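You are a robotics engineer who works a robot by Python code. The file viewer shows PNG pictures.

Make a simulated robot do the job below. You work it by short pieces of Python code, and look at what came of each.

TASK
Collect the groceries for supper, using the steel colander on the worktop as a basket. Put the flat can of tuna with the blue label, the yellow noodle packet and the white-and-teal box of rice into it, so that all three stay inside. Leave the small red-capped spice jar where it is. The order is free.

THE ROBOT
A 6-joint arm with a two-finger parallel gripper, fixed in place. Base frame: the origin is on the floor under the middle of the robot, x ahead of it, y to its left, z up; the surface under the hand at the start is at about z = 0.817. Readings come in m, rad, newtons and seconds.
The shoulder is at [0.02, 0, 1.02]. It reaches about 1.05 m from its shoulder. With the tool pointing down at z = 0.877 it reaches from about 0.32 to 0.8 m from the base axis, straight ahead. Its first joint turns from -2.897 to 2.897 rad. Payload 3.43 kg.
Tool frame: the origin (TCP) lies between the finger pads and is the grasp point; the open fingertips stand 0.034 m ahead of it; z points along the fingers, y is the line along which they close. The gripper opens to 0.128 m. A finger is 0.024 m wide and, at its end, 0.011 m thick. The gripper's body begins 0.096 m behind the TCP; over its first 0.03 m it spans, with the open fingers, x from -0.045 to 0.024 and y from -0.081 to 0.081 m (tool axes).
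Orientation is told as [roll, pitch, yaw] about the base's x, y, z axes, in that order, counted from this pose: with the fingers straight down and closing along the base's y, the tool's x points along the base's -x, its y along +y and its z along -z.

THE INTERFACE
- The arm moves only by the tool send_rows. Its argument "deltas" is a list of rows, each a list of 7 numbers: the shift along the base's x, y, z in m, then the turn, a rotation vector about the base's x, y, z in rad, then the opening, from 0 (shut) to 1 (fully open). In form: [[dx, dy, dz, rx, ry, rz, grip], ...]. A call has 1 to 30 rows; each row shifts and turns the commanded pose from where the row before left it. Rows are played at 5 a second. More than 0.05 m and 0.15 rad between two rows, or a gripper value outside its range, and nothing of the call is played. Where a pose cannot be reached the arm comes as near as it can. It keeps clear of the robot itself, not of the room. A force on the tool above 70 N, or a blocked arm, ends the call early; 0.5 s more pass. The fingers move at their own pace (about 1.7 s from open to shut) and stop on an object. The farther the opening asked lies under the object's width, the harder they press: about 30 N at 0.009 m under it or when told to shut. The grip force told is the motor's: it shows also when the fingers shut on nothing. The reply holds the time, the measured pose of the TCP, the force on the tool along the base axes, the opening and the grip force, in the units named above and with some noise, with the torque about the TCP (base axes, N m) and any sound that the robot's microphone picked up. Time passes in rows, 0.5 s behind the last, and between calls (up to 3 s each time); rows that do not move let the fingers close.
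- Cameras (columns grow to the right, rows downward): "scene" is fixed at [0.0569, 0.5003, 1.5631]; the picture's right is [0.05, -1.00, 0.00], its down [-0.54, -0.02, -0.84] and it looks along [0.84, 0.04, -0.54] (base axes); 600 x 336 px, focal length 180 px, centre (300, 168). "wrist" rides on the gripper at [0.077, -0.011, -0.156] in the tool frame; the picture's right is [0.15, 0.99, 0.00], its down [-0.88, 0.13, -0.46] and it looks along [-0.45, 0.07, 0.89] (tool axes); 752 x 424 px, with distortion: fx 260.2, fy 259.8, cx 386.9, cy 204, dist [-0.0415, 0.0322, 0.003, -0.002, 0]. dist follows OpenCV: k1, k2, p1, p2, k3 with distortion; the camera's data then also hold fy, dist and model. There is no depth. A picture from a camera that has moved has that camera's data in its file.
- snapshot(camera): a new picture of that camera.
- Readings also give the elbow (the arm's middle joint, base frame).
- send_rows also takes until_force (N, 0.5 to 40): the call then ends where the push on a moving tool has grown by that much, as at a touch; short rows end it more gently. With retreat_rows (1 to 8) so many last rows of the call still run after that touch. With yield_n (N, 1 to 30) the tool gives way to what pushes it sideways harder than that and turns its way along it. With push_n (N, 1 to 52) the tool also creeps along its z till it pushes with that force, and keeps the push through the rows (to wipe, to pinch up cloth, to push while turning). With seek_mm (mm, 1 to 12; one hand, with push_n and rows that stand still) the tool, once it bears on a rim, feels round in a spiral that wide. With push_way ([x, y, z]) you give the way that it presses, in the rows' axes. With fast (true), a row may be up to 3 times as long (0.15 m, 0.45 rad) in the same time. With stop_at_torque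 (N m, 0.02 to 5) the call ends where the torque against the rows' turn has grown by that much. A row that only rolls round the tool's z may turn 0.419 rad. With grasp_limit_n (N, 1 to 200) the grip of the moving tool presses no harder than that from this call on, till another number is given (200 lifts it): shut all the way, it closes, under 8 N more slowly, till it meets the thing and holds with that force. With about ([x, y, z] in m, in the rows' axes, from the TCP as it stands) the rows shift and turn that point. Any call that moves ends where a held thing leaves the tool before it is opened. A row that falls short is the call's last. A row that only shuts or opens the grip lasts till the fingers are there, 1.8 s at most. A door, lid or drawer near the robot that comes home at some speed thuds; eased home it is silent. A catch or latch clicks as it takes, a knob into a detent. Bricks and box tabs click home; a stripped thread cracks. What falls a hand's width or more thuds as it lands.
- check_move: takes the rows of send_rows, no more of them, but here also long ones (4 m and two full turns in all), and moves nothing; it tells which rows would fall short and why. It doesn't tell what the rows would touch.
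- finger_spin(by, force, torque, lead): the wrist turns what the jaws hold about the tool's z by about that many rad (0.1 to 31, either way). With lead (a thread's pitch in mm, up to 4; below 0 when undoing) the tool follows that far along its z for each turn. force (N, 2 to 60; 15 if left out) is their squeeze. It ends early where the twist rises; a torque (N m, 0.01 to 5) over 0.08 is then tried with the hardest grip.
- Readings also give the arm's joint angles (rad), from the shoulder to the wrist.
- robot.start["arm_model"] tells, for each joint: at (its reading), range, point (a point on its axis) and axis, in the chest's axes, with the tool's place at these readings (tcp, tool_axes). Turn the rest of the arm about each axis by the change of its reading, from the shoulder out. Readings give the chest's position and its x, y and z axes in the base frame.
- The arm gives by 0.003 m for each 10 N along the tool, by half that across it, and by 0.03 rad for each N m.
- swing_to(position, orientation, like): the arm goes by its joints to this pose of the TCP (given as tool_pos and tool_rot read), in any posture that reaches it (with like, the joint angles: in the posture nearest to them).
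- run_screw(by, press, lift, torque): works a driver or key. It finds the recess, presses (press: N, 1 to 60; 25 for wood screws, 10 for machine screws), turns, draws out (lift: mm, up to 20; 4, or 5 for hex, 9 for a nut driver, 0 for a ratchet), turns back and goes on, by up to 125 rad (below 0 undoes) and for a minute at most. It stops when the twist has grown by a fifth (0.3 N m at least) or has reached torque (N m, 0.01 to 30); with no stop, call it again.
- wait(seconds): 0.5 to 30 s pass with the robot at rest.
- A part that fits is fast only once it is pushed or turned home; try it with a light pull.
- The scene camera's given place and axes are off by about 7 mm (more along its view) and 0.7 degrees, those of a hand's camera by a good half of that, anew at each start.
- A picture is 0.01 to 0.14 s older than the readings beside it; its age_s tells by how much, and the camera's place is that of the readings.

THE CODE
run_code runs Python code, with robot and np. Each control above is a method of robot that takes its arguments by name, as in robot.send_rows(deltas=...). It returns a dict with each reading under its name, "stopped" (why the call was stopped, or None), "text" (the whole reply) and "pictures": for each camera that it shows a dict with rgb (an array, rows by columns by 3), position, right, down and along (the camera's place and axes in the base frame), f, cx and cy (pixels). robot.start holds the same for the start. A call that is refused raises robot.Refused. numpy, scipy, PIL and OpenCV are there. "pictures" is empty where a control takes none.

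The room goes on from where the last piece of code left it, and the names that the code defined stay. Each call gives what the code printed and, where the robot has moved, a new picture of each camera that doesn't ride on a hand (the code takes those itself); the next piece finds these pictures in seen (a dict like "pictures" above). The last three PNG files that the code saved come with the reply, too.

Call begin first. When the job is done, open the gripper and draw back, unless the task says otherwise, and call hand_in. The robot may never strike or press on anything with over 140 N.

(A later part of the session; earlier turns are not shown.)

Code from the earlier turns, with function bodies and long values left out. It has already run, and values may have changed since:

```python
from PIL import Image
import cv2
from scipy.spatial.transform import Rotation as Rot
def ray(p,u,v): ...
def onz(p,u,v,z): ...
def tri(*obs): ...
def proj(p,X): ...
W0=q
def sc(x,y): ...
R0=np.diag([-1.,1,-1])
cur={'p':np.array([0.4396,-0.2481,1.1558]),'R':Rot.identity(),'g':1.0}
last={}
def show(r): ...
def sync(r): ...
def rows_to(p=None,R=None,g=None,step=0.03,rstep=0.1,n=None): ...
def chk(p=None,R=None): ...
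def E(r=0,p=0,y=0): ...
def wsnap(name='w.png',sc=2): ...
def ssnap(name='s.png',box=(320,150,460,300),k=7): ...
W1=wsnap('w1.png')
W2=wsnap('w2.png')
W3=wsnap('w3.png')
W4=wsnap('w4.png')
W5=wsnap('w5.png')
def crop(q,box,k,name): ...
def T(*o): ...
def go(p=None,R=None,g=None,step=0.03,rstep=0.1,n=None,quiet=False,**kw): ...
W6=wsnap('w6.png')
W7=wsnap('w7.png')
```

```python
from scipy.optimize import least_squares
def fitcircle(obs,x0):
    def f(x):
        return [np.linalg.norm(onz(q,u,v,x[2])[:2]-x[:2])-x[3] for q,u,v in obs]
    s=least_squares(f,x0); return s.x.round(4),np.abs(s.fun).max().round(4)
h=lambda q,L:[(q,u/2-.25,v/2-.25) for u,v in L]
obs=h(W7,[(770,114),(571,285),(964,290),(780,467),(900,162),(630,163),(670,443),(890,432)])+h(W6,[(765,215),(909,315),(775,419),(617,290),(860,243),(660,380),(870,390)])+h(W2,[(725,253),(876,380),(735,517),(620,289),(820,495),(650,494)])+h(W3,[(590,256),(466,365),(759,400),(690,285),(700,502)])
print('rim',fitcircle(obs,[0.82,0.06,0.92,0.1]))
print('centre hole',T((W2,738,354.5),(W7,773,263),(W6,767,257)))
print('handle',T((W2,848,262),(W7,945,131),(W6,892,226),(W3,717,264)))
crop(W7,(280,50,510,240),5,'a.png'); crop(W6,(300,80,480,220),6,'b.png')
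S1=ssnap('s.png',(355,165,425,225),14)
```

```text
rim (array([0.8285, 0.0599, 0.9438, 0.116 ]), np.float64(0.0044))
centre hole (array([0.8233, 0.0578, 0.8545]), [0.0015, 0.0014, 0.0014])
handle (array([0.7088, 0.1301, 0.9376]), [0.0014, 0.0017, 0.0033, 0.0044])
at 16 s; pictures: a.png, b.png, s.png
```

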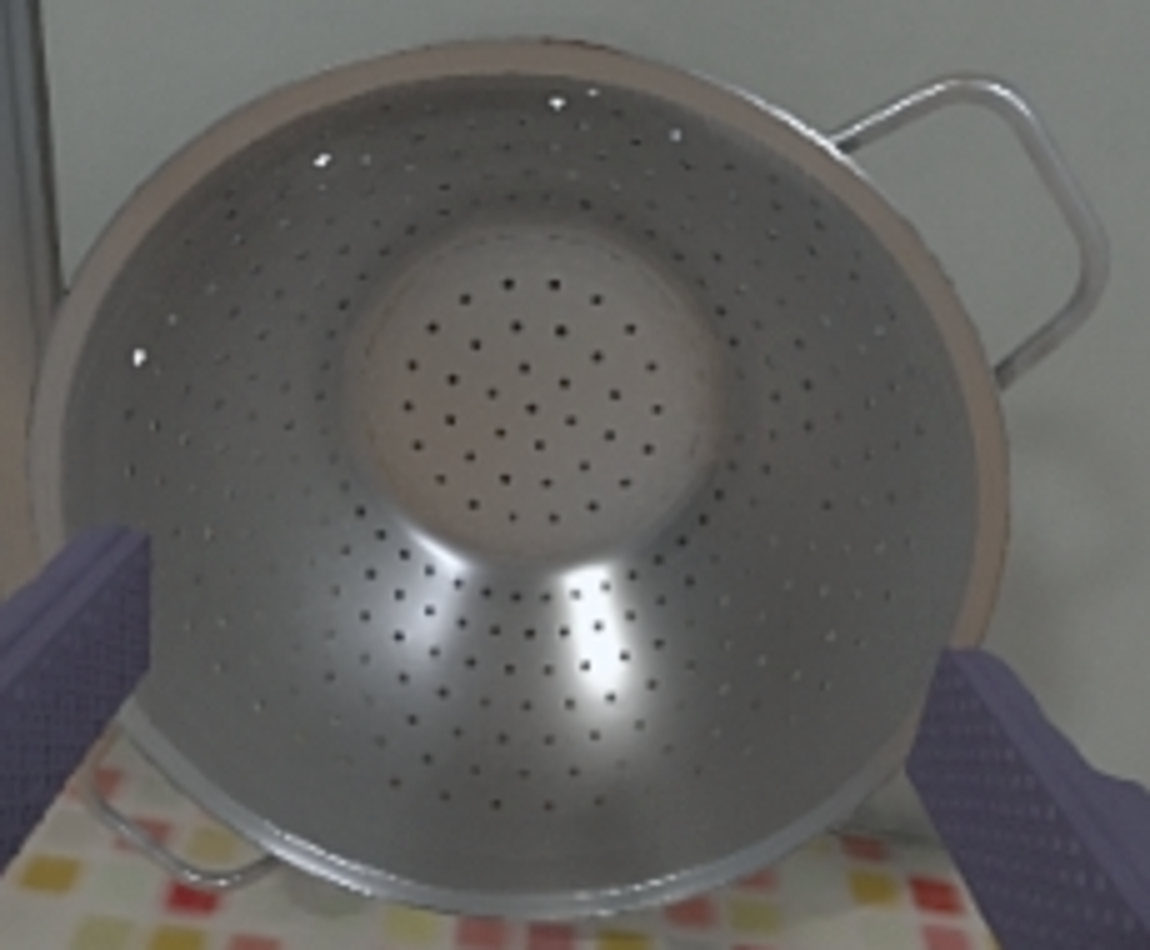

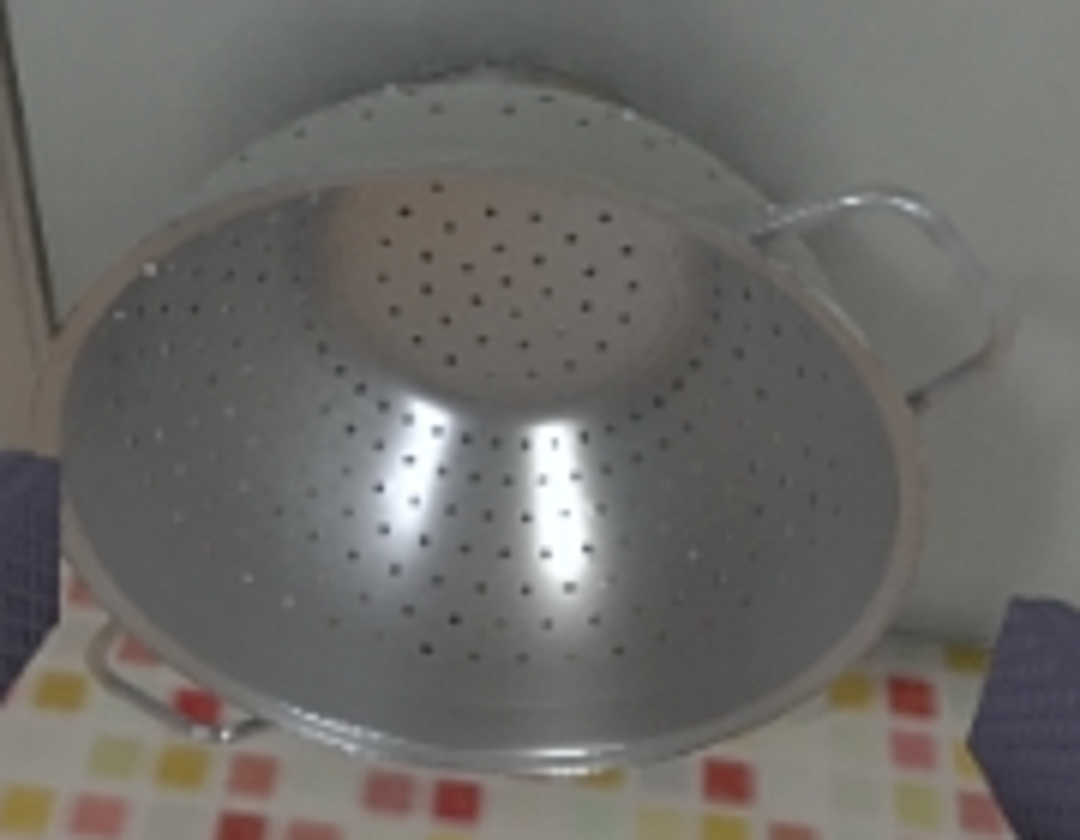

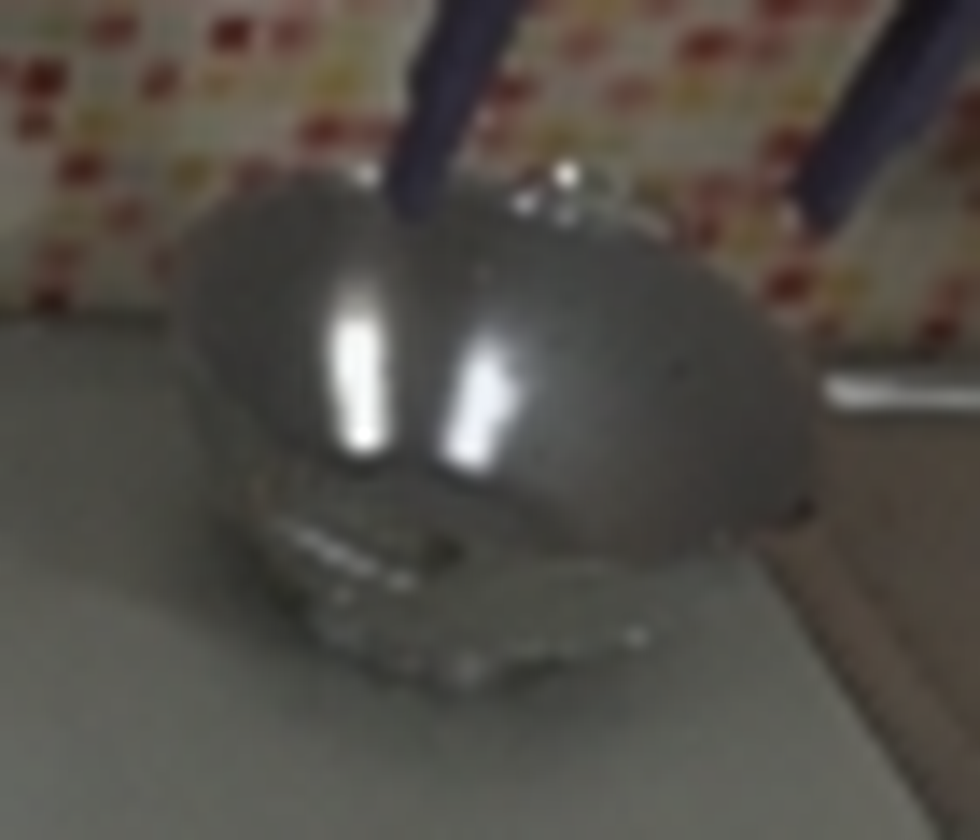

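```python
def cr(q,o,k,L): return [(q,o[0]+(u+.5)/k-.5,o[1]+(v+.5)/k-.5) for u,v in L]
c7=lambda L:cr(W7,(280,50),5,L); c6=lambda L:cr(W6,(300,80),6,L); c2=lambda L:cr(W2,(280,110),6,L)
fl=c7([(508,284),(555,284),(597,299),(630,329),(652,366),(657,409),(648,449),(625,483),(593,506),(553,518),(513,516),(473,504),(441,479),(417,444),(408,405),(412,365),(433,327),(465,299)])+c6([(437,187),(405,211),(385,242),(383,278),(394,311),(417,340),(450,359),(489,373),(531,373),(570,365),(602,346),(624,318),(633,285),(627,249),(605,217)])+c2([(509,293),(551,292),(591,305),(624,331),(645,366),(653,404),(645,441),(625,474),(594,497),(558,510),(519,510),(481,496),(449,472),(426,442),(418,404),(422,366),(439,331),(469,305)])
print('floor ring',fitcircle(fl,[0.82,0.06,0.85,0.04]))
r1=c7([(516,597),(545,597),(487,592),(458,583),(429,570),(404,554),(381,534),(361,511),(345,486),(320,396),(344,304),(445,211),(585,204),(650,233),(678,256),(721,311),(733,342),(719,494),(703,519),(682,541),(633,575)])+c6([(524,443),(496,442),(467,438),(384,405),(361,388),(341,370),(322,347),(585,437),(611,429),(636,416),(659,401),(679,384),(694,363),(716,316)])+c2([(522,585),(493,581),(552,587),(610,575),(660,548),(681,529),(698,507),(714,483),(371,503),(413,546),(510,217),(636,248)])
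print('ring1',fitcircle(r1,[0.82,0.06,0.85,0.06]))
inner=c7([(520,72),(62,450),(978,490),(560,893),(860,190),(190,200),(230,790),(850,780)])+c6([(60,410),(900,500),(540,750),(200,660),(800,680),(200,225),(800,290)])
print('inner rim',fitcircle(inner,[0.82,0.06,0.94,0.1]))
col7=[(530,633),(510,669),(526,705),(503,737),(524,772),(496,804)]
col6=[(506,480),(487,515),(504,553),(481,587),(500,623),(475,657)]
col2=[(535,620),(516,655),(533,689),(507,722),(529,755),(503,783)]
for a,b,c in zip(col7,col6,col2):
    X,e=tri(*c7([a]),*c6([b]),*c2([c])); print(X,e,np.hypot(X[0]-0.826,X[1]-0.059).round(4))
print('can',fitcircle(h(W1,[(725,190),(676,240),(773,242),(726,293)])+h(W4,[(429,192),(470,149),(526,203),(485,250)])+h(W5,[(431,303),(470,268),(523,314),(485,355)]),[0.5,0.03,0.85,0.04]))
```

```text
floor ring (array([0.8268, 0.0582, 0.8451, 0.0376]), np.float64(0.0018))
ring1 (array([0.8278, 0.0582, 0.8504, 0.0624]), np.float64(0.0022))
inner rim (array([0.8293, 0.0586, 0.94  , 0.11  ]), np.float64(0.0022))
[0.8965 0.0676 0.8606] [0.0014, 0.0006, 0.001] 0.071
[0.9061 0.0629 0.8685] [0.0013, 0.0006, 0.001] 0.0802
[0.9119 0.0697 0.879 ] [0.0012, 0.0003, 0.001] 0.0866
[0.9186 0.0634 0.8893] [0.0009, 0.0003, 0.0008] 0.0927
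[0.9233 0.0713 0.8995] [0.0009, 0.0002, 0.0006] 0.0981
[0.9263 0.0641 0.9126] [0.0012, 0.0003, 0.0009] 0.1004
can (array([0.5063, 0.036 , 0.8439, 0.0428]), np.float64(0.002))
at 16 s; pictures: none, as the robot has not moved
```

```python
views=[]
def vs(name=None):
    r=robot.wait(seconds=0.6)
    q=robot.snapshot(camera='wrist')['pictures']['wrist']
    q['tp']=np.array(r['tool_pos']);q['tr']=np.array(r['tool_rot'])
    views.append(q)
    if name: Image.fromarray(q['rgb']).resize((1504,848),Image.LANCZOS).save(name)
    return q
V0=vs()
go([0.72,0.06,1.08],E(0,-15,0),quiet=True); V1=vs()
go([0.74,0.02,1.08],E(0,-12,0)*E(0,0,70),quiet=True); V2=vs('a.png')
go([0.74,0.12,1.08],E(0,-12,0)*E(0,0,-70),quiet=True); V3=vs()
go([0.54,0.14,1.08],E(0,0,-90),quiet=True); V4=vs()
go([0.52,0.10,1.0],E(0,0,-45),quiet=True); V5=vs()
go([0.50,0.08,0.96],E(0,0,0),quiet=True); V6=vs('b.png')
go([0.52,0.08,0.98],E(0,0,45),quiet=True); V7=vs()
go([0.52,0.06,0.96],E(0,0,90)); V8=vs('c.png')
```

```text
{'t': 40.3, 'tool_pos': [0.521, 0.0576, 0.959], 'tool_rot': [0.006, 0.003, 1.575], 'ft_force': [-0.6, 0.1, 0.6], 'wrist_torque': [0.0, -0.02, -0.01], 'gripper_width': 0.128, 'finger_force': 0.1, 'stopped': None}
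at 41 s; pictures: scene, a.png, b.png, c.png
```

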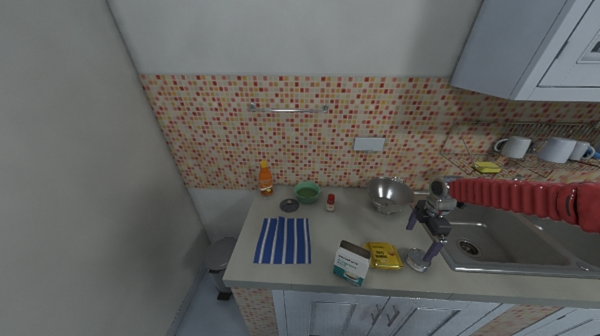

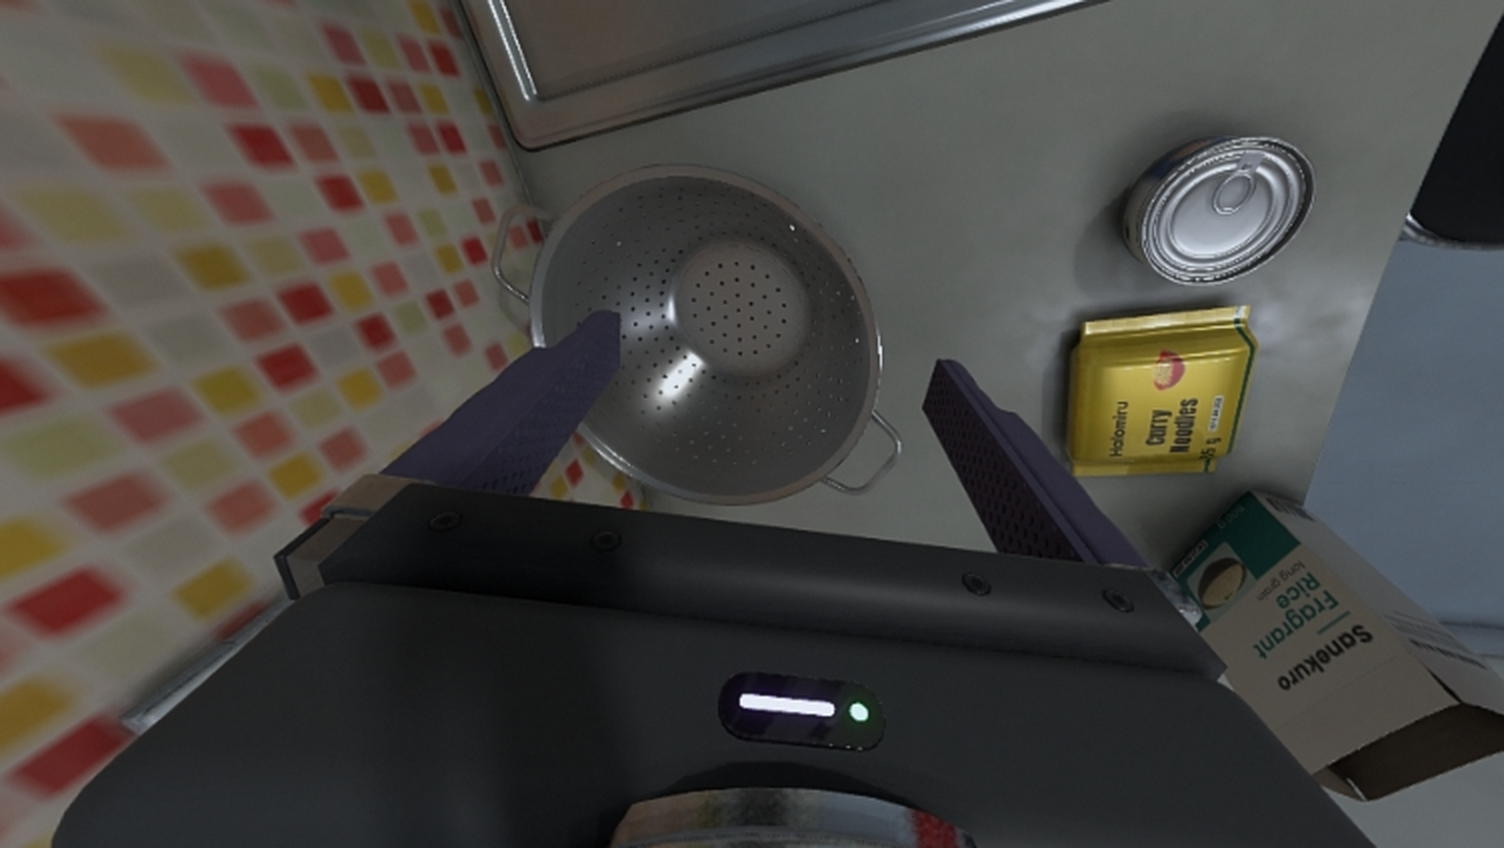

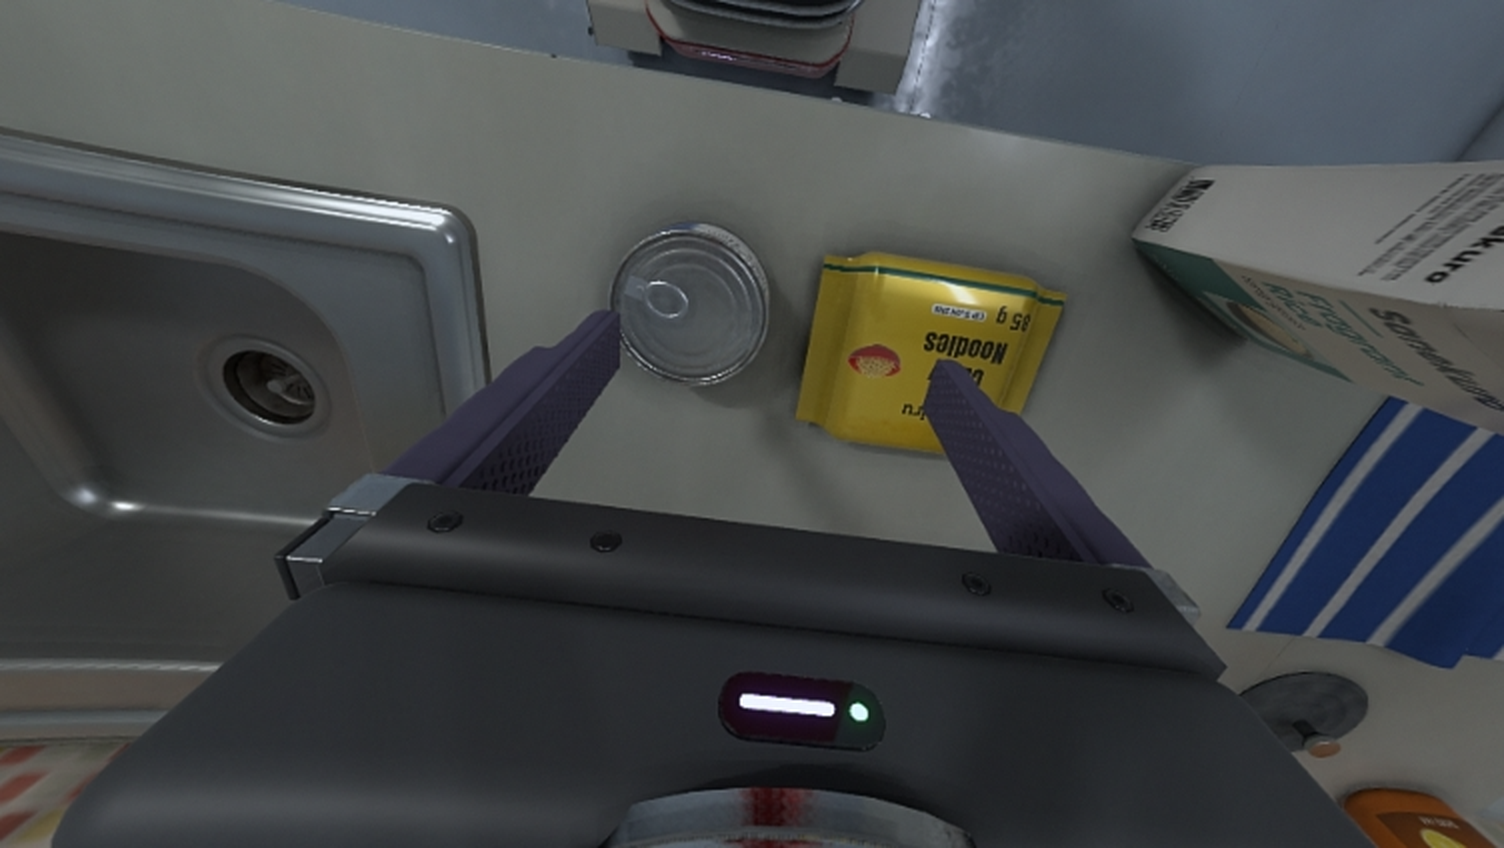

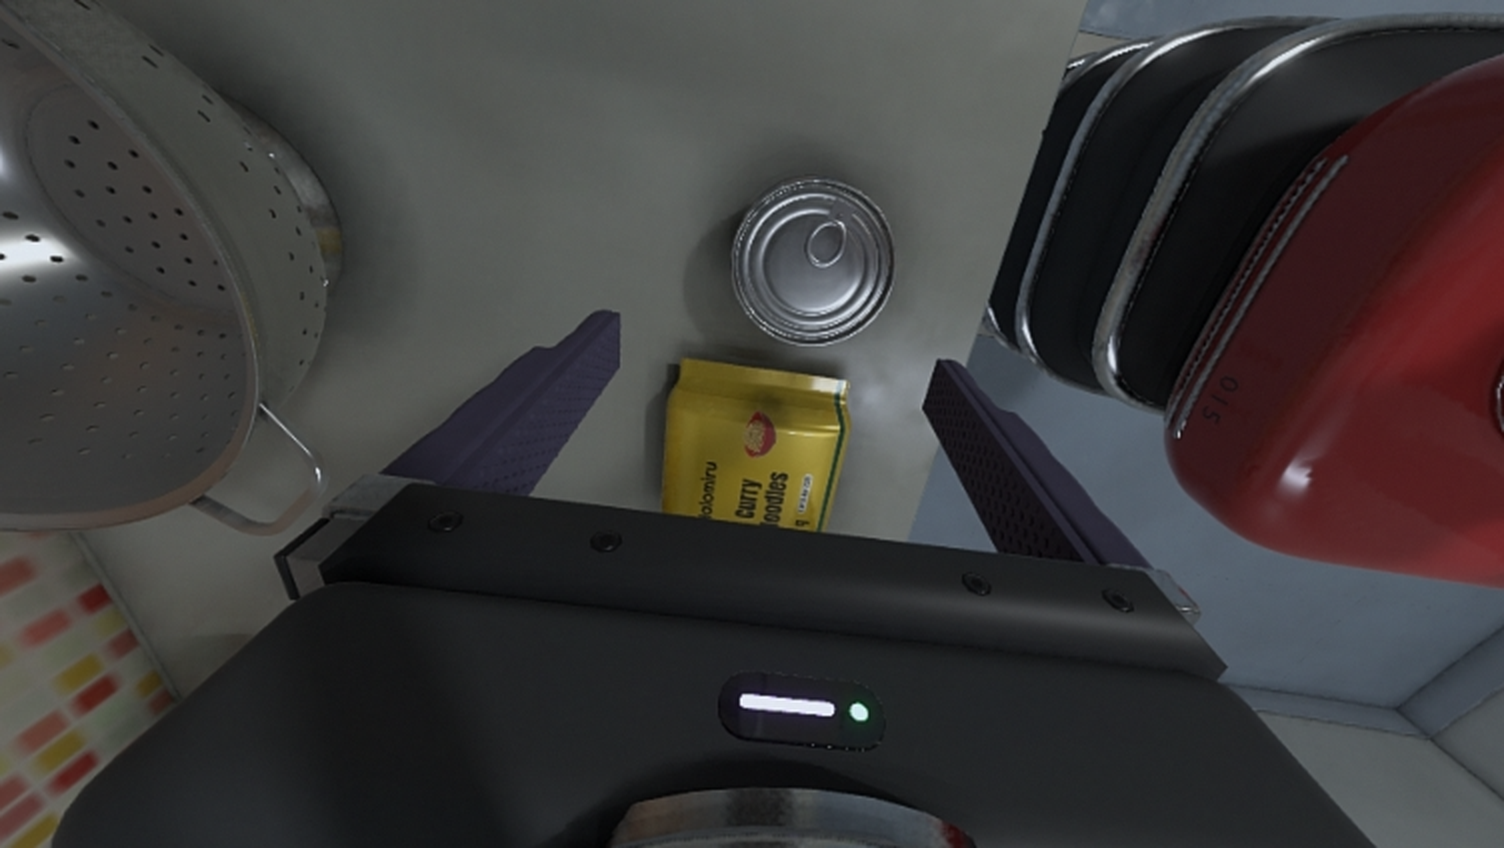

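```python
allv=[W1,W4,W5]+views
sift=cv2.SIFT_create(contrastThreshold=0.02)
mask=np.full((848,1504),255,np.uint8)
cv2.fillPoly(mask,[np.array([(0,848),(265,545),(330,480),(380,460),(520,340),(600,298),(632,305),(630,380),(545,485),(980,535),(912,410),(930,348),(965,350),(1025,405),(1160,555),(1240,660),(1400,848)])],0)
feats=[]
for q in allv:
    g=cv2.cvtColor(cv2.resize(q['rgb'],None,fx=2,fy=2,interpolation=cv2.INTER_CUBIC),cv2.COLOR_RGB2GRAY)
    k,d=sift.detectAndCompute(g,mask); feats.append((np.array([kk.pt for kk in k])/2-0.375,d))
def camR(q): return np.stack([q['right'],q['down'],q['along']],1)
def nrm(q,uv):
    K=np.array([[q['f'],0,q['cx']],[0,q['fy'],q['cy']],[0,0,1.]])
    xy=cv2.undistortPointsIter(np.array(uv,float).reshape(-1,1,2),K,np.array(q['dist'],float),None,None,(3,100,1e-9))[:,0]
    d=np.c_[xy,np.ones(len(xy))]; return d/np.linalg.norm(d,axis=1)[:,None]
bf=cv2.BFMatcher();M=[]
for i in range(len(allv)):
  for j in range(i+1,len(allv)):
    m=[a for a,b in bf.knnMatch(feats[i][1],feats[j][1],k=2) if a.distance<0.7*b.distance]
    for a in m:
        u,v=feats[i][0][a.queryIdx],feats[j][0][a.trainIdx]
        X,e=tri((allv[i],*u),(allv[j],*v))
        if max(e)<0.007 and 0.8<X[2]<1.1 and 0.38<X[0]<1.02 and X[1]>0.09: M.append((i,j,nrm(allv[i],u)[0],nrm(allv[j],v)[0],X))
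print(len(M))
Ri=np.array([camR(allv[m[0]]) for m in M]);Rj=np.array([camR(allv[m[1]]) for m in M])
Pi=np.array([allv[m[0]]['position'] for m in M]);Pj=np.array([allv[m[1]]['position'] for m in M])
di=np.array([m[2] for m in M]);dj=np.array([m[3] for m in M])
def res(x,prior=True):
    dR=Rot.from_rotvec(x[3:]).as_matrix()
    a=np.einsum('nij,nj->ni',Ri,di@dR.T);b=np.einsum('nij,nj->ni',Rj,dj@dR.T)
    o=(Pi+Ri@x[:3])-(Pj+Rj@x[:3]); n=np.cross(a,b); n/=np.linalg.norm(n,axis=1)[:,None]
    e=(o*n).sum(1)/0.001
    return np.r_[e,x[:3]/0.003,x[3:]/0.006] if prior else e
s=least_squares(res,np.zeros(6),loss='soft_l1',f_scale=0.7,x_scale=0.003)
print(s.x.round(4),np.median(np.abs(res(np.zeros(6),False))),np.median(np.abs(res(s.x,False))))
print(np.sqrt(np.diag(np.linalg.inv(s.jac.T@s.jac))).round(4))
from collections import Counter
print(Counter((m[0],m[1]) for m in M))
```

```text
742
[ 0.0018  0.004  -0.0158 -0.0034 -0.0107 -0.0037] 2.1814800857213807 0.7772306311125694
[0.0004 0.0013 0.002  0.0008 0.0011 0.0007]
Counter({(3, 4): 65, (7, 8): 44, (8, 10): 43, (1, 2): 41, (7, 10): 39, (9, 10): 37, (8, 9): 36, (0, 1): 33, (10, 11): 33, (1, 7): 31, (0, 7): 27, (0, 10): 27, (7, 11): 26, (0, 9): 25, (0, 8): 22, (1, 8): 19, (1, 10): 16, (8, 11): 16, (5, 11): 15, (0, 11): 14, (7, 9): 14, (0, 2): 12, (1, 11): 11, (5, 7): 10, (2, 7): 9, (1, 5): 8, (5, 10): 7, (0, 4): 6, (1, 9): 5, (4, 6): 5, (2, 8): 4, (3, 5): 4, (4, 5): 4, (5, 8): 4, (3, 11): 3, (4, 9): 3, (4, 11): 3, (9, 11): 3, (0, 5): 2, (2, 10): 2, (4, 7): 2, (6, 7): 2, (2, 5): 1, (2, 9): 1, (3, 6): 1, (3, 7): 1, (3, 9): 1, (4, 8): 1, (5, 6): 1, (5, 9): 1, (6, 8): 1, (6, 9): 1})
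at 41 s; pictures: none, as the robot has not moved
```

```python
def toolR(q): return Rot.from_euler('xyz',q['tr']).as_matrix()@R0
for q in views[-4:]:
    Rt=toolR(q); print((Rt.T@(q['position']-q['tp'])).round(4),(Rt.T@camR(q)).round(3).ravel())
    pts=[q['tp']+Rt@np.array([x,y,0.034]) for y in(-.064,.064) for x in (.012,-.012)]
print((proj(q,pts)*2+.5).round(1))
a=np.hstack([V8['rgb'][140:210,270:330],V8['rgb'][160:230,445:505]])
a=(255*(a/255.)**0.6).astype(np.uint8)
Image.fromarray(a).resize((1200,700),Image.BICUBIC).save('a.png')
I=np.array([m[0] for m in M]);J=np.array([m[1] for m in M]);N=len(allv)
def res2(x):
    dR=Rot.from_rotvec(x[3:6]).as_matrix(); pv=x[6:].reshape(N,6); Rv=Rot.from_rotvec(pv[:,3:]).as_matrix()
    a=np.einsum('nij,nj->ni',Rv[I]@Ri,di@dR.T);b=np.einsum('nij,nj->ni',Rv[J]@Rj,dj@dR.T)
    o=(Pi+Ri@x[:3]+pv[I,:3])-(Pj+Rj@x[:3]+pv[J,:3]); n=np.cross(a,b); n/=np.linalg.norm(n,axis=1)[:,None]
    e=(o*n).sum(1)/0.0005
    e=np.sign(e)*np.sqrt(2*np.log1p(e*e/2))
    return np.r_[e,x[:3]/0.003,x[3:6]/0.005,(pv[:,:3]/0.001).ravel(),(pv[:,3:]/0.003).ravel()]
s2=least_squares(res2,np.zeros(6+6*N),x_scale=0.003)
print(s2.x[:6].round(4),np.median(np.abs(s2.fun[:len(M)]))*0.5); print(np.sqrt(np.diag(np.linalg.inv(s2.jac.T@s2.jac)))[:6].round(4)); print(s2.x[6:].reshape(N,6).round(4))
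```

```text
[ 0.0777 -0.0101 -0.1572] [ 0.146 -0.881 -0.45   0.989  0.13   0.068 -0.001 -0.455  0.89 ]
[ 0.0777 -0.012  -0.1551] [ 0.148 -0.881 -0.45   0.989  0.132  0.067  0.001 -0.455  0.89 ]
[ 0.0767 -0.0123 -0.1567] [ 0.146 -0.88  -0.452  0.989  0.129  0.068 -0.002 -0.457  0.89 ]
[ 0.077  -0.0084 -0.1558] [ 0.146 -0.881 -0.45   0.989  0.13   0.065  0.001 -0.455  0.891]
[[603.3 312.1]
 [603.2 370.3]
 [933.1 358.6]
 [916.9 412.2]]
[-0.0015 -0.0023 -0.006  -0.0036 -0.0031 -0.002 ] 0.2379357248870454
[0.0007 0.0016 0.0023 0.0019 0.0019 0.0025]
[[ 0.0007  0.0001 -0.0002 -0.0006 -0.0012 -0.0001]
 [-0.0001  0.0004  0.0004 -0.0011 -0.0007  0.001 ]
 [-0.0001 -0.0005 -0.0008  0.0008  0.0011  0.0008]
 [-0.0005  0.0001 -0.0004  0.0021  0.0014  0.0008]
 [-0.0007 -0.0006 -0.     -0.0012 -0.0007  0.0017]
 [ 0.0002 -0.0007 -0.0004 -0.0021 -0.0009  0.0003]
 [-0.001   0.0003  0.      0.0036  0.0023 -0.002 ]
 [ 0.0001 -0.      0.0012 -0.0034 -0.0014  0.0018]
 [ 0.001  -0.0002 -0.0005 -0.0035 -0.0004 -0.0039]
 [ 0.0003  0.0008  0.0009  0.0017  0.0009 -0.0026]
 [ 0.0001  0.0002 -0.0002  0.0005  0.0002  0.0015]
 [ 0.      0.0002  0.      0.0013 -0.0005  0.0013]]
at 41 s; pictures: a.png
```

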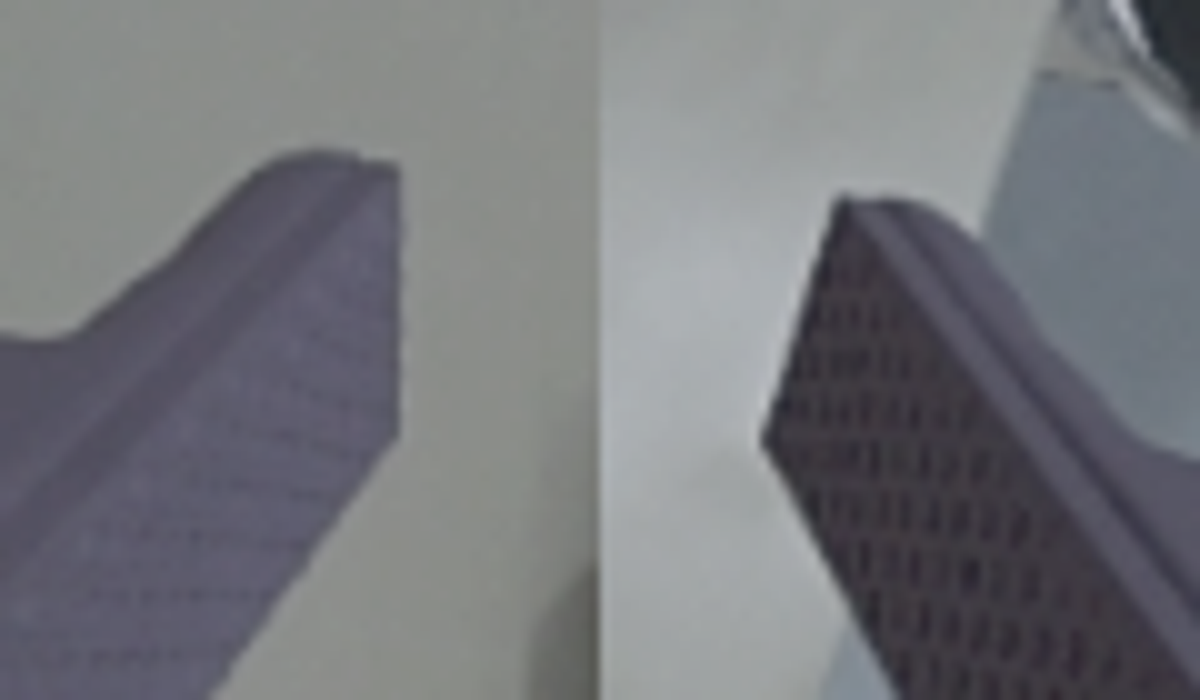

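```python
Rc=np.mean([toolR(q).T@camR(q) for q in views],0); Pc=np.mean([toolR(q).T@(q['position']-q['tp']) for q in views],0); print(Pc)
Pc=np.array([0.077,-0.011,-0.156])
tipd=nrm(V8,[(270+400/10-.5,140+300/10-.5),(445+(803-600)/10-.5,160+318/10-.5)]); tipX=np.array([[0,-.064,.034],[0,.064,.034]])
def res3(x):
    dR=Rot.from_rotvec(x[3:6]).as_matrix()
    d=tipd@dR.T@Rc.T; o=Pc+Rc@x[:3]
    return np.r_[res2(x),(np.cross(tipX-o,d)/0.0007).ravel()]
s3=least_squares(res3,s2.x,x_scale=0.003); cal=s3.x[:6]; print(cal.round(4),s3.fun[-6:].round(2))
def C(q):
    q=dict(q)
    if q.get('cal'): return q
    R=camR(q); q['position']=np.array(q['position'])+R@cal[:3]; R=R@Rot.from_rotvec(cal[3:]).as_matrix()
    q['right'],q['down'],q['along']=R.T; q['cal']=True; return q
CC=lambda obs:[(C(q),u,v) for q,u,v in obs]
def T(*o): return tri(*[(C(q),u/2-0.5,v/2-0.5) for q,u,v in o])
print('floor',fitcircle(CC(fl),[0.82,0.06,0.85,0.04]),'ring1',fitcircle(CC(r1),[0.82,0.06,0.85,0.06]),'inner',fitcircle(CC(inner),[0.82,0.06,0.94,0.1]))
print('centre hole',T((W2,738,354.5),(W7,773,263),(W6,767,257),(V2,740,309),(V8,112,190)))
print('towel',T((W1,1096,483),(W2,1191,304),(W3,1094,304),(W4,909,446),(W5,891,521),(V6,1227,627)))
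print('logo',T((W1,838,276),(W4,598,234),(W0,1145,386),(V6,875,361),(V8,760,434),(V2,1169,370)))
print('tab',T((W1,708,235),(W4,459,194),(W5,459,305),(V6,666,299),(V8,826,244),(V2,1234,192)))
can=h(V8,[(815,176),(732,258),(895,262),(812,346),(755,203),(872,320)])+h(V6,[(611,300),(690,230),(768,305),(697,386)])+h(V2,[(1315,190),(1245,137),(1205,285),(1140,230)])+h(W4,[(429,192),(470,149),(526,203),(485,250)])
print('can',fitcircle(CC(can),[0.5,0.03,0.85,0.04]))
for a,b,c in zip(col7,col6,col2):
    X,e=tri(*CC(c7([a])+c6([b])+c2([c]))); print(X,e)
crop(V8,(0,0,190,280),4,'a.png')
Image.fromarray(V4['rgb']).resize((1504,848),Image.LANCZOS).save('b.png');Image.fromarray(V5['rgb']).resize((1504,848),Image.LANCZOS).save('c.png')
```

```text
[ 0.07722823 -0.01120868 -0.15599955]
[-0.0011  0.0007 -0.0084 -0.0029 -0.0041 -0.0021] [ 0.71  0.85  0.51 -0.43  0.66 -0.43]
floor (array([0.8286, 0.0548, 0.8432, 0.0385]), np.float64(0.001)) ring1 (array([0.8293, 0.0549, 0.8488, 0.064 ]), np.float64(0.0009)) inner (array([0.8292, 0.0556, 0.9418, 0.1122]), np.float64(0.0024))
centre hole (array([0.8241, 0.0509, 0.8564]), [0.0038, 0.0042, 0.0026, 0.0018, 0.0093])
towel (array([0.7151, 0.4906, 0.8208]), [0.0007, 0.0011, 0.0015, 0.0012, 0.0005, 0.0022])
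logo (array([0.5177, 0.1364, 0.8499]), [0.0002, 0.0013, 0.001, 0.0016, 0.0015, 0.0017])
tab (array([0.4992, 0.0177, 0.8553]), [0.0013, 0.0009, 0.0015, 0.0009, 0.001, 0.0018])
can (array([0.5043, 0.032 , 0.854 , 0.0425]), np.float64(0.0022))
[0.9002 0.0645 0.8588] [0.0012, 0.0007, 0.0005]
[0.9102 0.0597 0.8668] [0.0011, 0.0006, 0.0005]
[0.9161 0.0667 0.8775] [0.0008, 0.0003, 0.0005]
[0.923  0.0602 0.888 ] [0.0009, 0.0002, 0.0009]
[0.9279 0.0684 0.8984] [0.0008, 0.0003, 0.0005]
[0.931  0.0611 0.9118] [0.0006, 0.0002, 0.0005]
at 41 s; pictures: a.png, b.png, c.png
```

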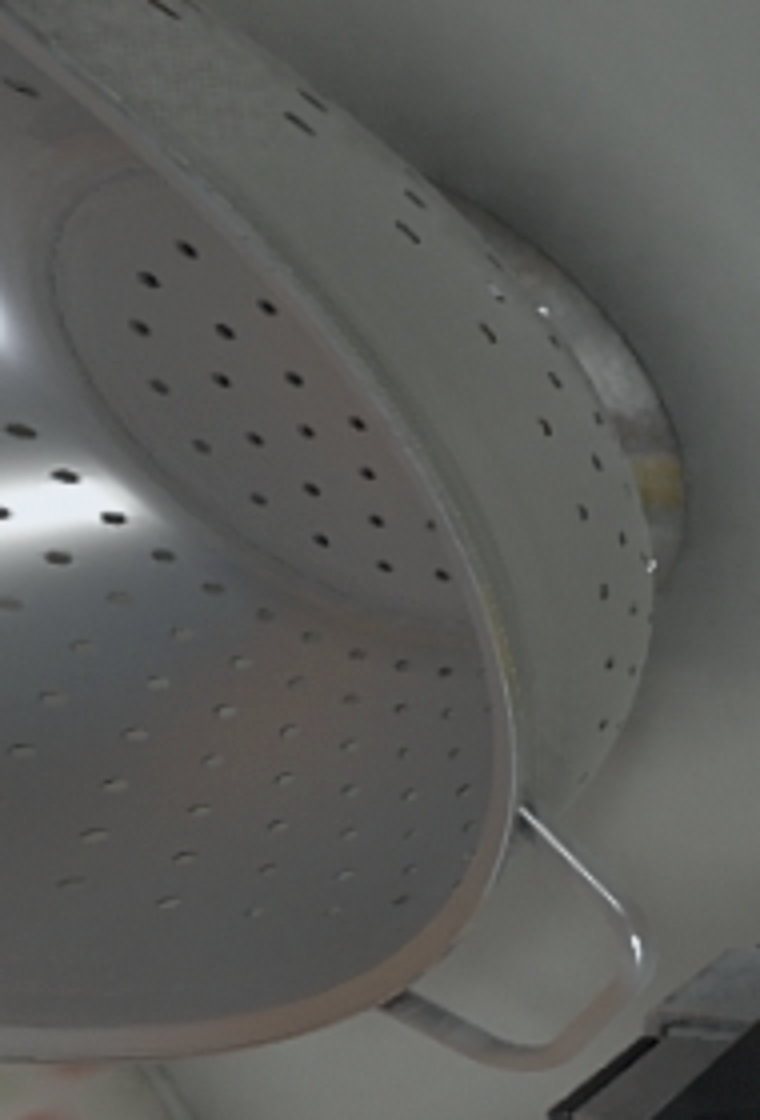

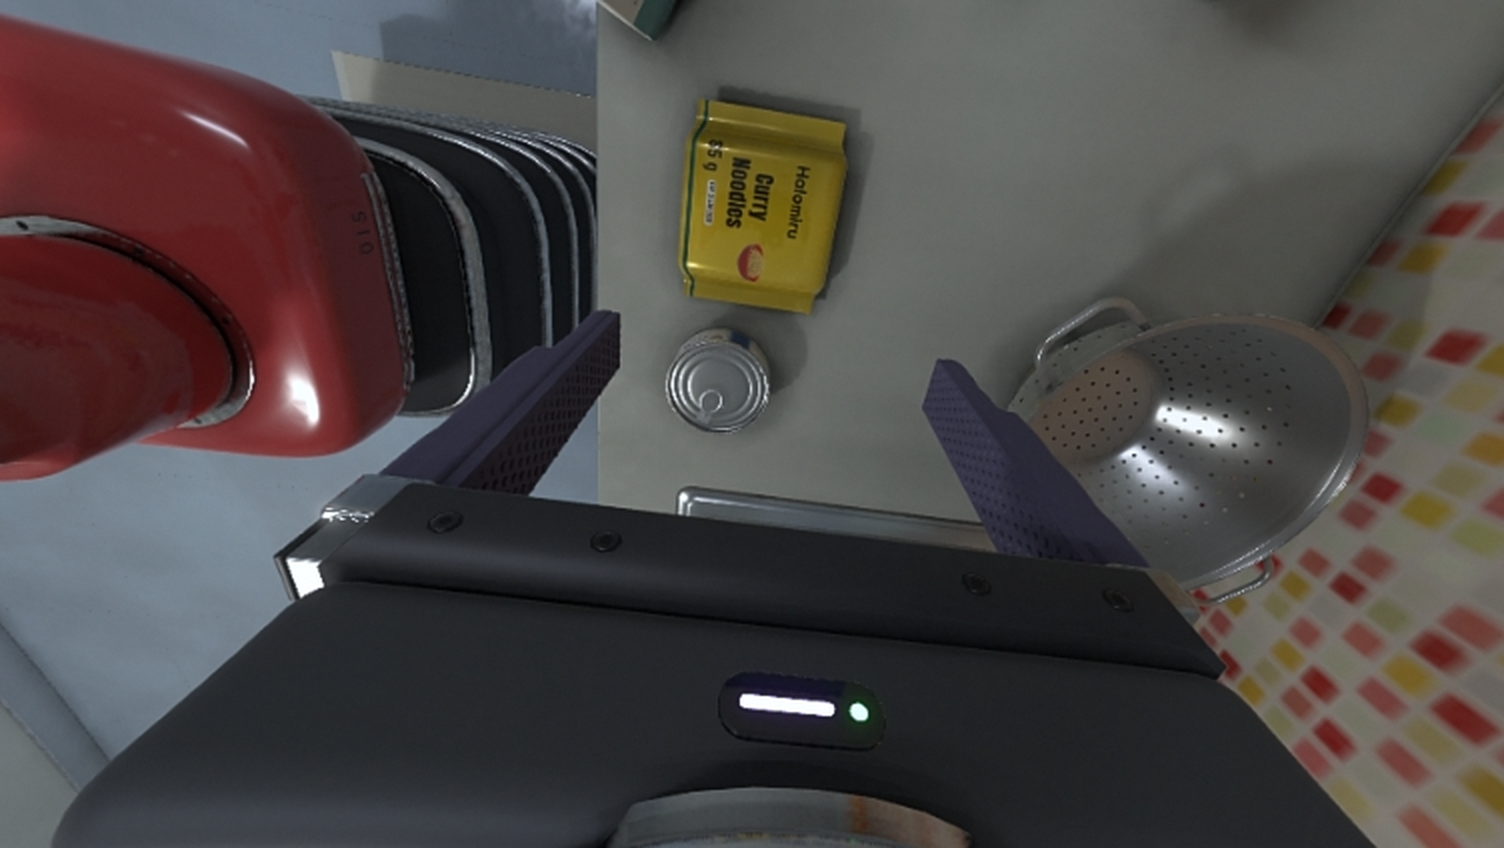

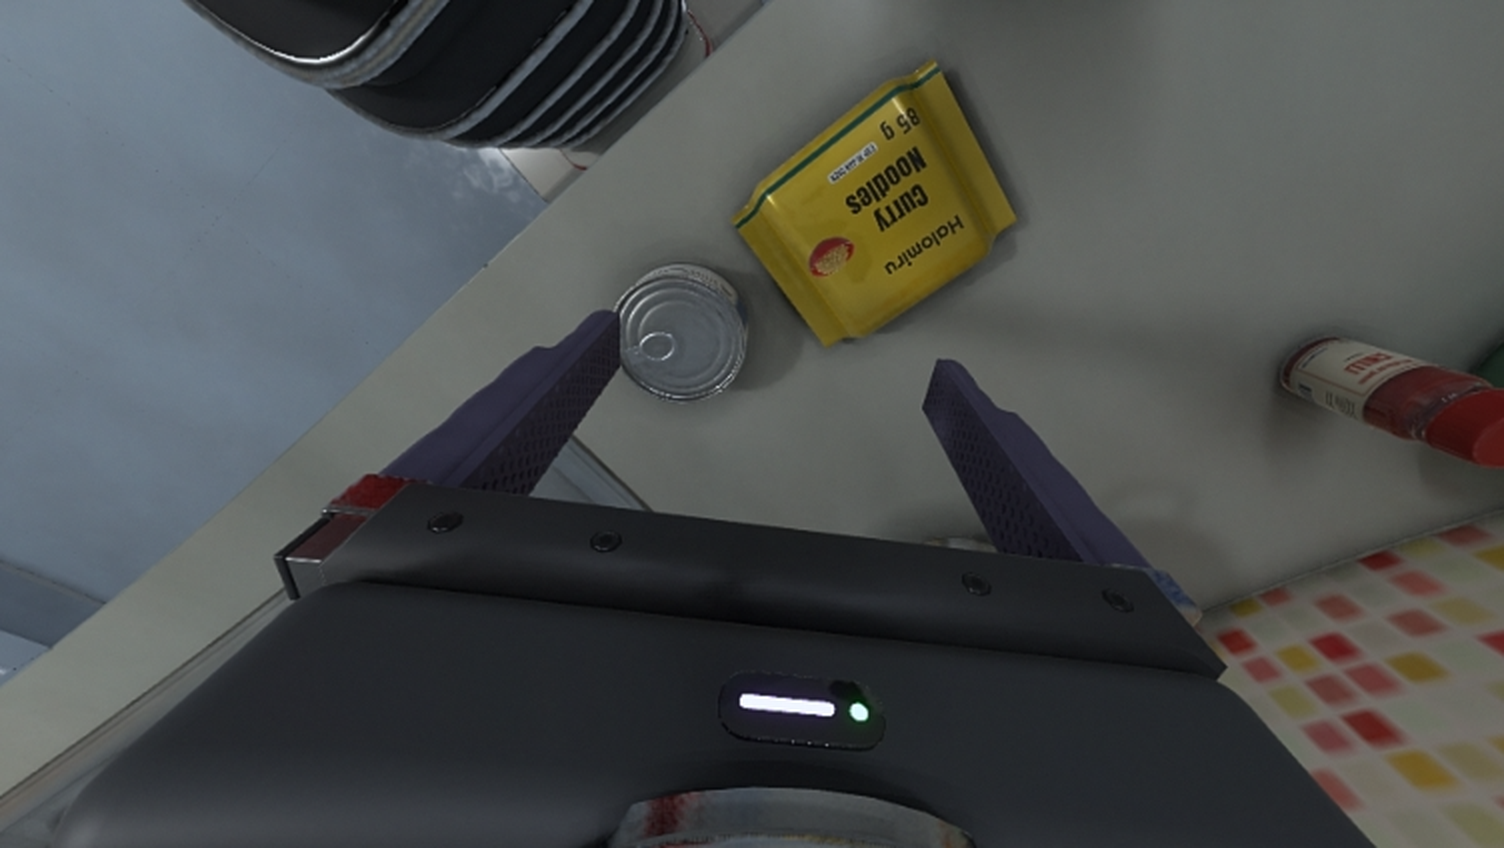

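```python
CX,CY,FZ=0.829,0.055,0.843
prof=np.array([(0,FZ),(0.052,FZ),(0.064,0.8495),(0.073,0.858),(0.081,0.867),(0.088,0.8775),(0.094,0.888),(0.099,0.8985),(0.103,0.912),(0.111,0.942),(0.119,0.942)])
def sd(P):  # clearance from the colander's inner wall, P relative to its axis
    r=np.hypot(P[:,0],P[:,1]);Q=np.c_[r,P[:,2]];best=np.full(len(P),9.)
    for a,b in zip(prof[:-1],prof[1:]):
        t=np.clip((Q-a)@(b-a)/((b-a)@(b-a)),0,1);best=np.minimum(best,np.linalg.norm(Q-a-t[:,None]*(b-a),axis=1))
    return best*np.where(P[:,2]>=np.interp(r,prof[:,0],prof[:,1]),1,-1)
ph=np.linspace(0.5,2*np.pi-0.5,60)
for d0 in (0.040,0.045,0.05):
  for th in (50,54,58,62,66):
    t=np.radians(th);u=np.array([np.cos(t),0,np.sin(t)]);n=np.array([-np.sin(t),0,np.cos(t)]);y=np.array([0,1,0.])
    P=np.array([d0,0,FZ]);c=P+0.0425*u
    ring=c-0.0425*np.cos(ph)[:,None]*u+0.0425*np.sin(ph)[:,None]*y
    fing=np.array([c+0.003*u+0.008*n+0.058*y,c-0.0178*u+0.02*n+0.058*y])
    print(d0,th,'can',sd(ring[8:-8]).min().round(4),'finger',sd(fing).round(4),'inner edge',(P+0.037*n)[0].round(4),'com-d0',((c+0.0185*n)[0]-d0).round(4))
yaw=60;U=np.array([np.cos(np.radians(yaw)),np.sin(np.radians(yaw)),0])
Rg=E(0,0,yaw)*E(0,30,0)
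pg=np.array([0.5043,0.032,0.817])+0.0096*U+np.array([0,0,0.0434])
back=-(Rg.as_matrix()@R0)[:,2]
go(pg+0.06*back,Rg,0.85)
q=vs('a.png')
```

```text
0.04 50 can 0.0059 finger [0.0047 0.0128] inner edge 0.0117 com-d0 0.0131
0.04 54 can 0.0079 finger [0.0073 0.0137] inner edge 0.0101 com-d0 0.01
0.04 58 can 0.0096 finger [0.0097 0.0145] inner edge 0.0086 com-d0 0.0068
0.04 62 can 0.0113 finger [0.0121 0.0151] inner edge 0.0073 com-d0 0.0036
0.04 66 can 0.0129 finger [0.0144 0.0156] inner edge 0.0062 com-d0 0.0004
0.045 50 can 0.002 finger [0.0015 0.0103] inner edge 0.0167 com-d0 0.0131
0.045 54 can 0.0049 finger [0.0041 0.0114] inner edge 0.0151 com-d0 0.01
0.045 58 can 0.0066 finger [0.0066 0.0124] inner edge 0.0136 com-d0 0.0068
0.045 62 can 0.0083 finger [0.0091 0.0131] inner edge 0.0123 com-d0 0.0036
0.045 66 can 0.0099 finger [0.0114 0.0137] inner edge 0.0112 com-d0 0.0004
0.05 50 can -0.0027 finger [-0.0019  0.0077] inner edge 0.0217 com-d0 0.0131
0.05 54 can 0.0014 finger [0.0008 0.0089] inner edge 0.0201 com-d0 0.01
0.05 58 can 0.0034 finger [0.0034 0.0099] inner edge 0.0186 com-d0 0.0068
0.05 62 can 0.0051 finger [0.0059 0.0108] inner edge 0.0173 com-d0 0.0036
0.05 66 can 0.0068 finger [0.0083 0.0116] inner edge 0.0162 com-d0 0.0004
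{'t': 42.9, 'tool_pos': [0.5237, 0.0662, 0.912], 'tool_rot': [0.001, 0.529, 1.051], 'ft_force': [0.4, -0.3, -0.4], 'wrist_torque': [-0.01, 0.04, 0.0], 'gripper_width': 0.1091, 'finger_force': 0.1, 'stopped': None}
at 44 s; pictures: scene, a.png
```

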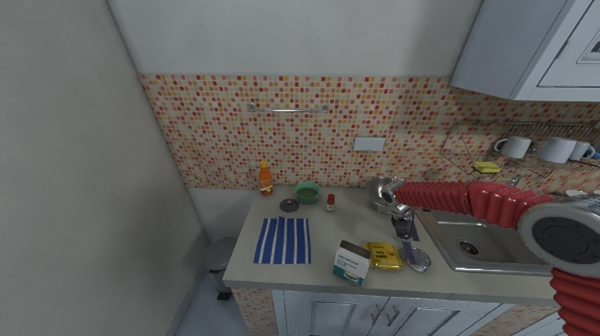

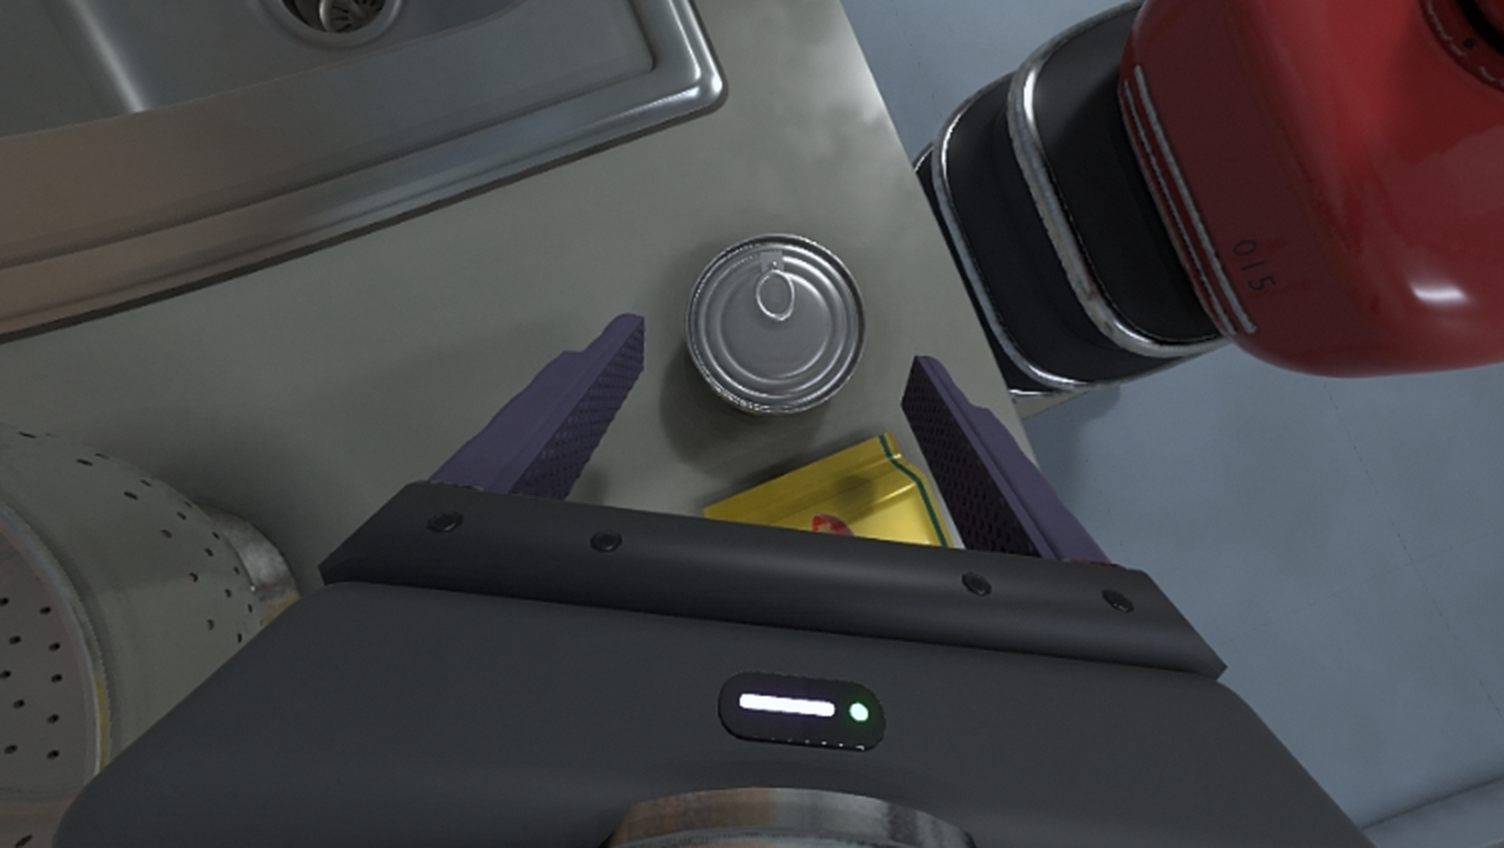

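```python
can2=h(q,[(775,234),(686,322),(866,325),(776,414)])
print(fitcircle(CC(can+can2*2),[0.5,0.03,0.85,0.04]))
print(np.mean([onz(C(q),u,v,0.853) for _,u,v in can2],0))
r0=robot.wait(seconds=1.0); show(r0)
go(pg,step=0.01,until_force=5)
q=vs('a.png')
```

```text
(array([0.5041, 0.0314, 0.8545, 0.0424]), np.float64(0.0023))
[0.50368529 0.02989504 0.853     ]
{'t': 44.5, 'tool_pos': [0.5237, 0.0661, 0.9123], 'tool_rot': [0.003, 0.529, 1.054], 'ft_force': [0.0, 0.0, 0.1], 'wrist_torque': [-0.01, -0.03, -0.01], 'gripper_width': 0.1091, 'finger_force': 0.0, 'stopped': None}
{'t': 47.3, 'tool_pos': [0.5088, 0.0382, 0.8595], 'tool_rot': [0.003, 0.529, 1.054], 'ft_force': [0.1, -1.1, 1.1], 'wrist_torque': [0.06, -0.01, 0.01], 'gripper_width': 0.1091, 'finger_force': 0.0, 'stopped': None}
at 48 s; pictures: scene, a.png
```

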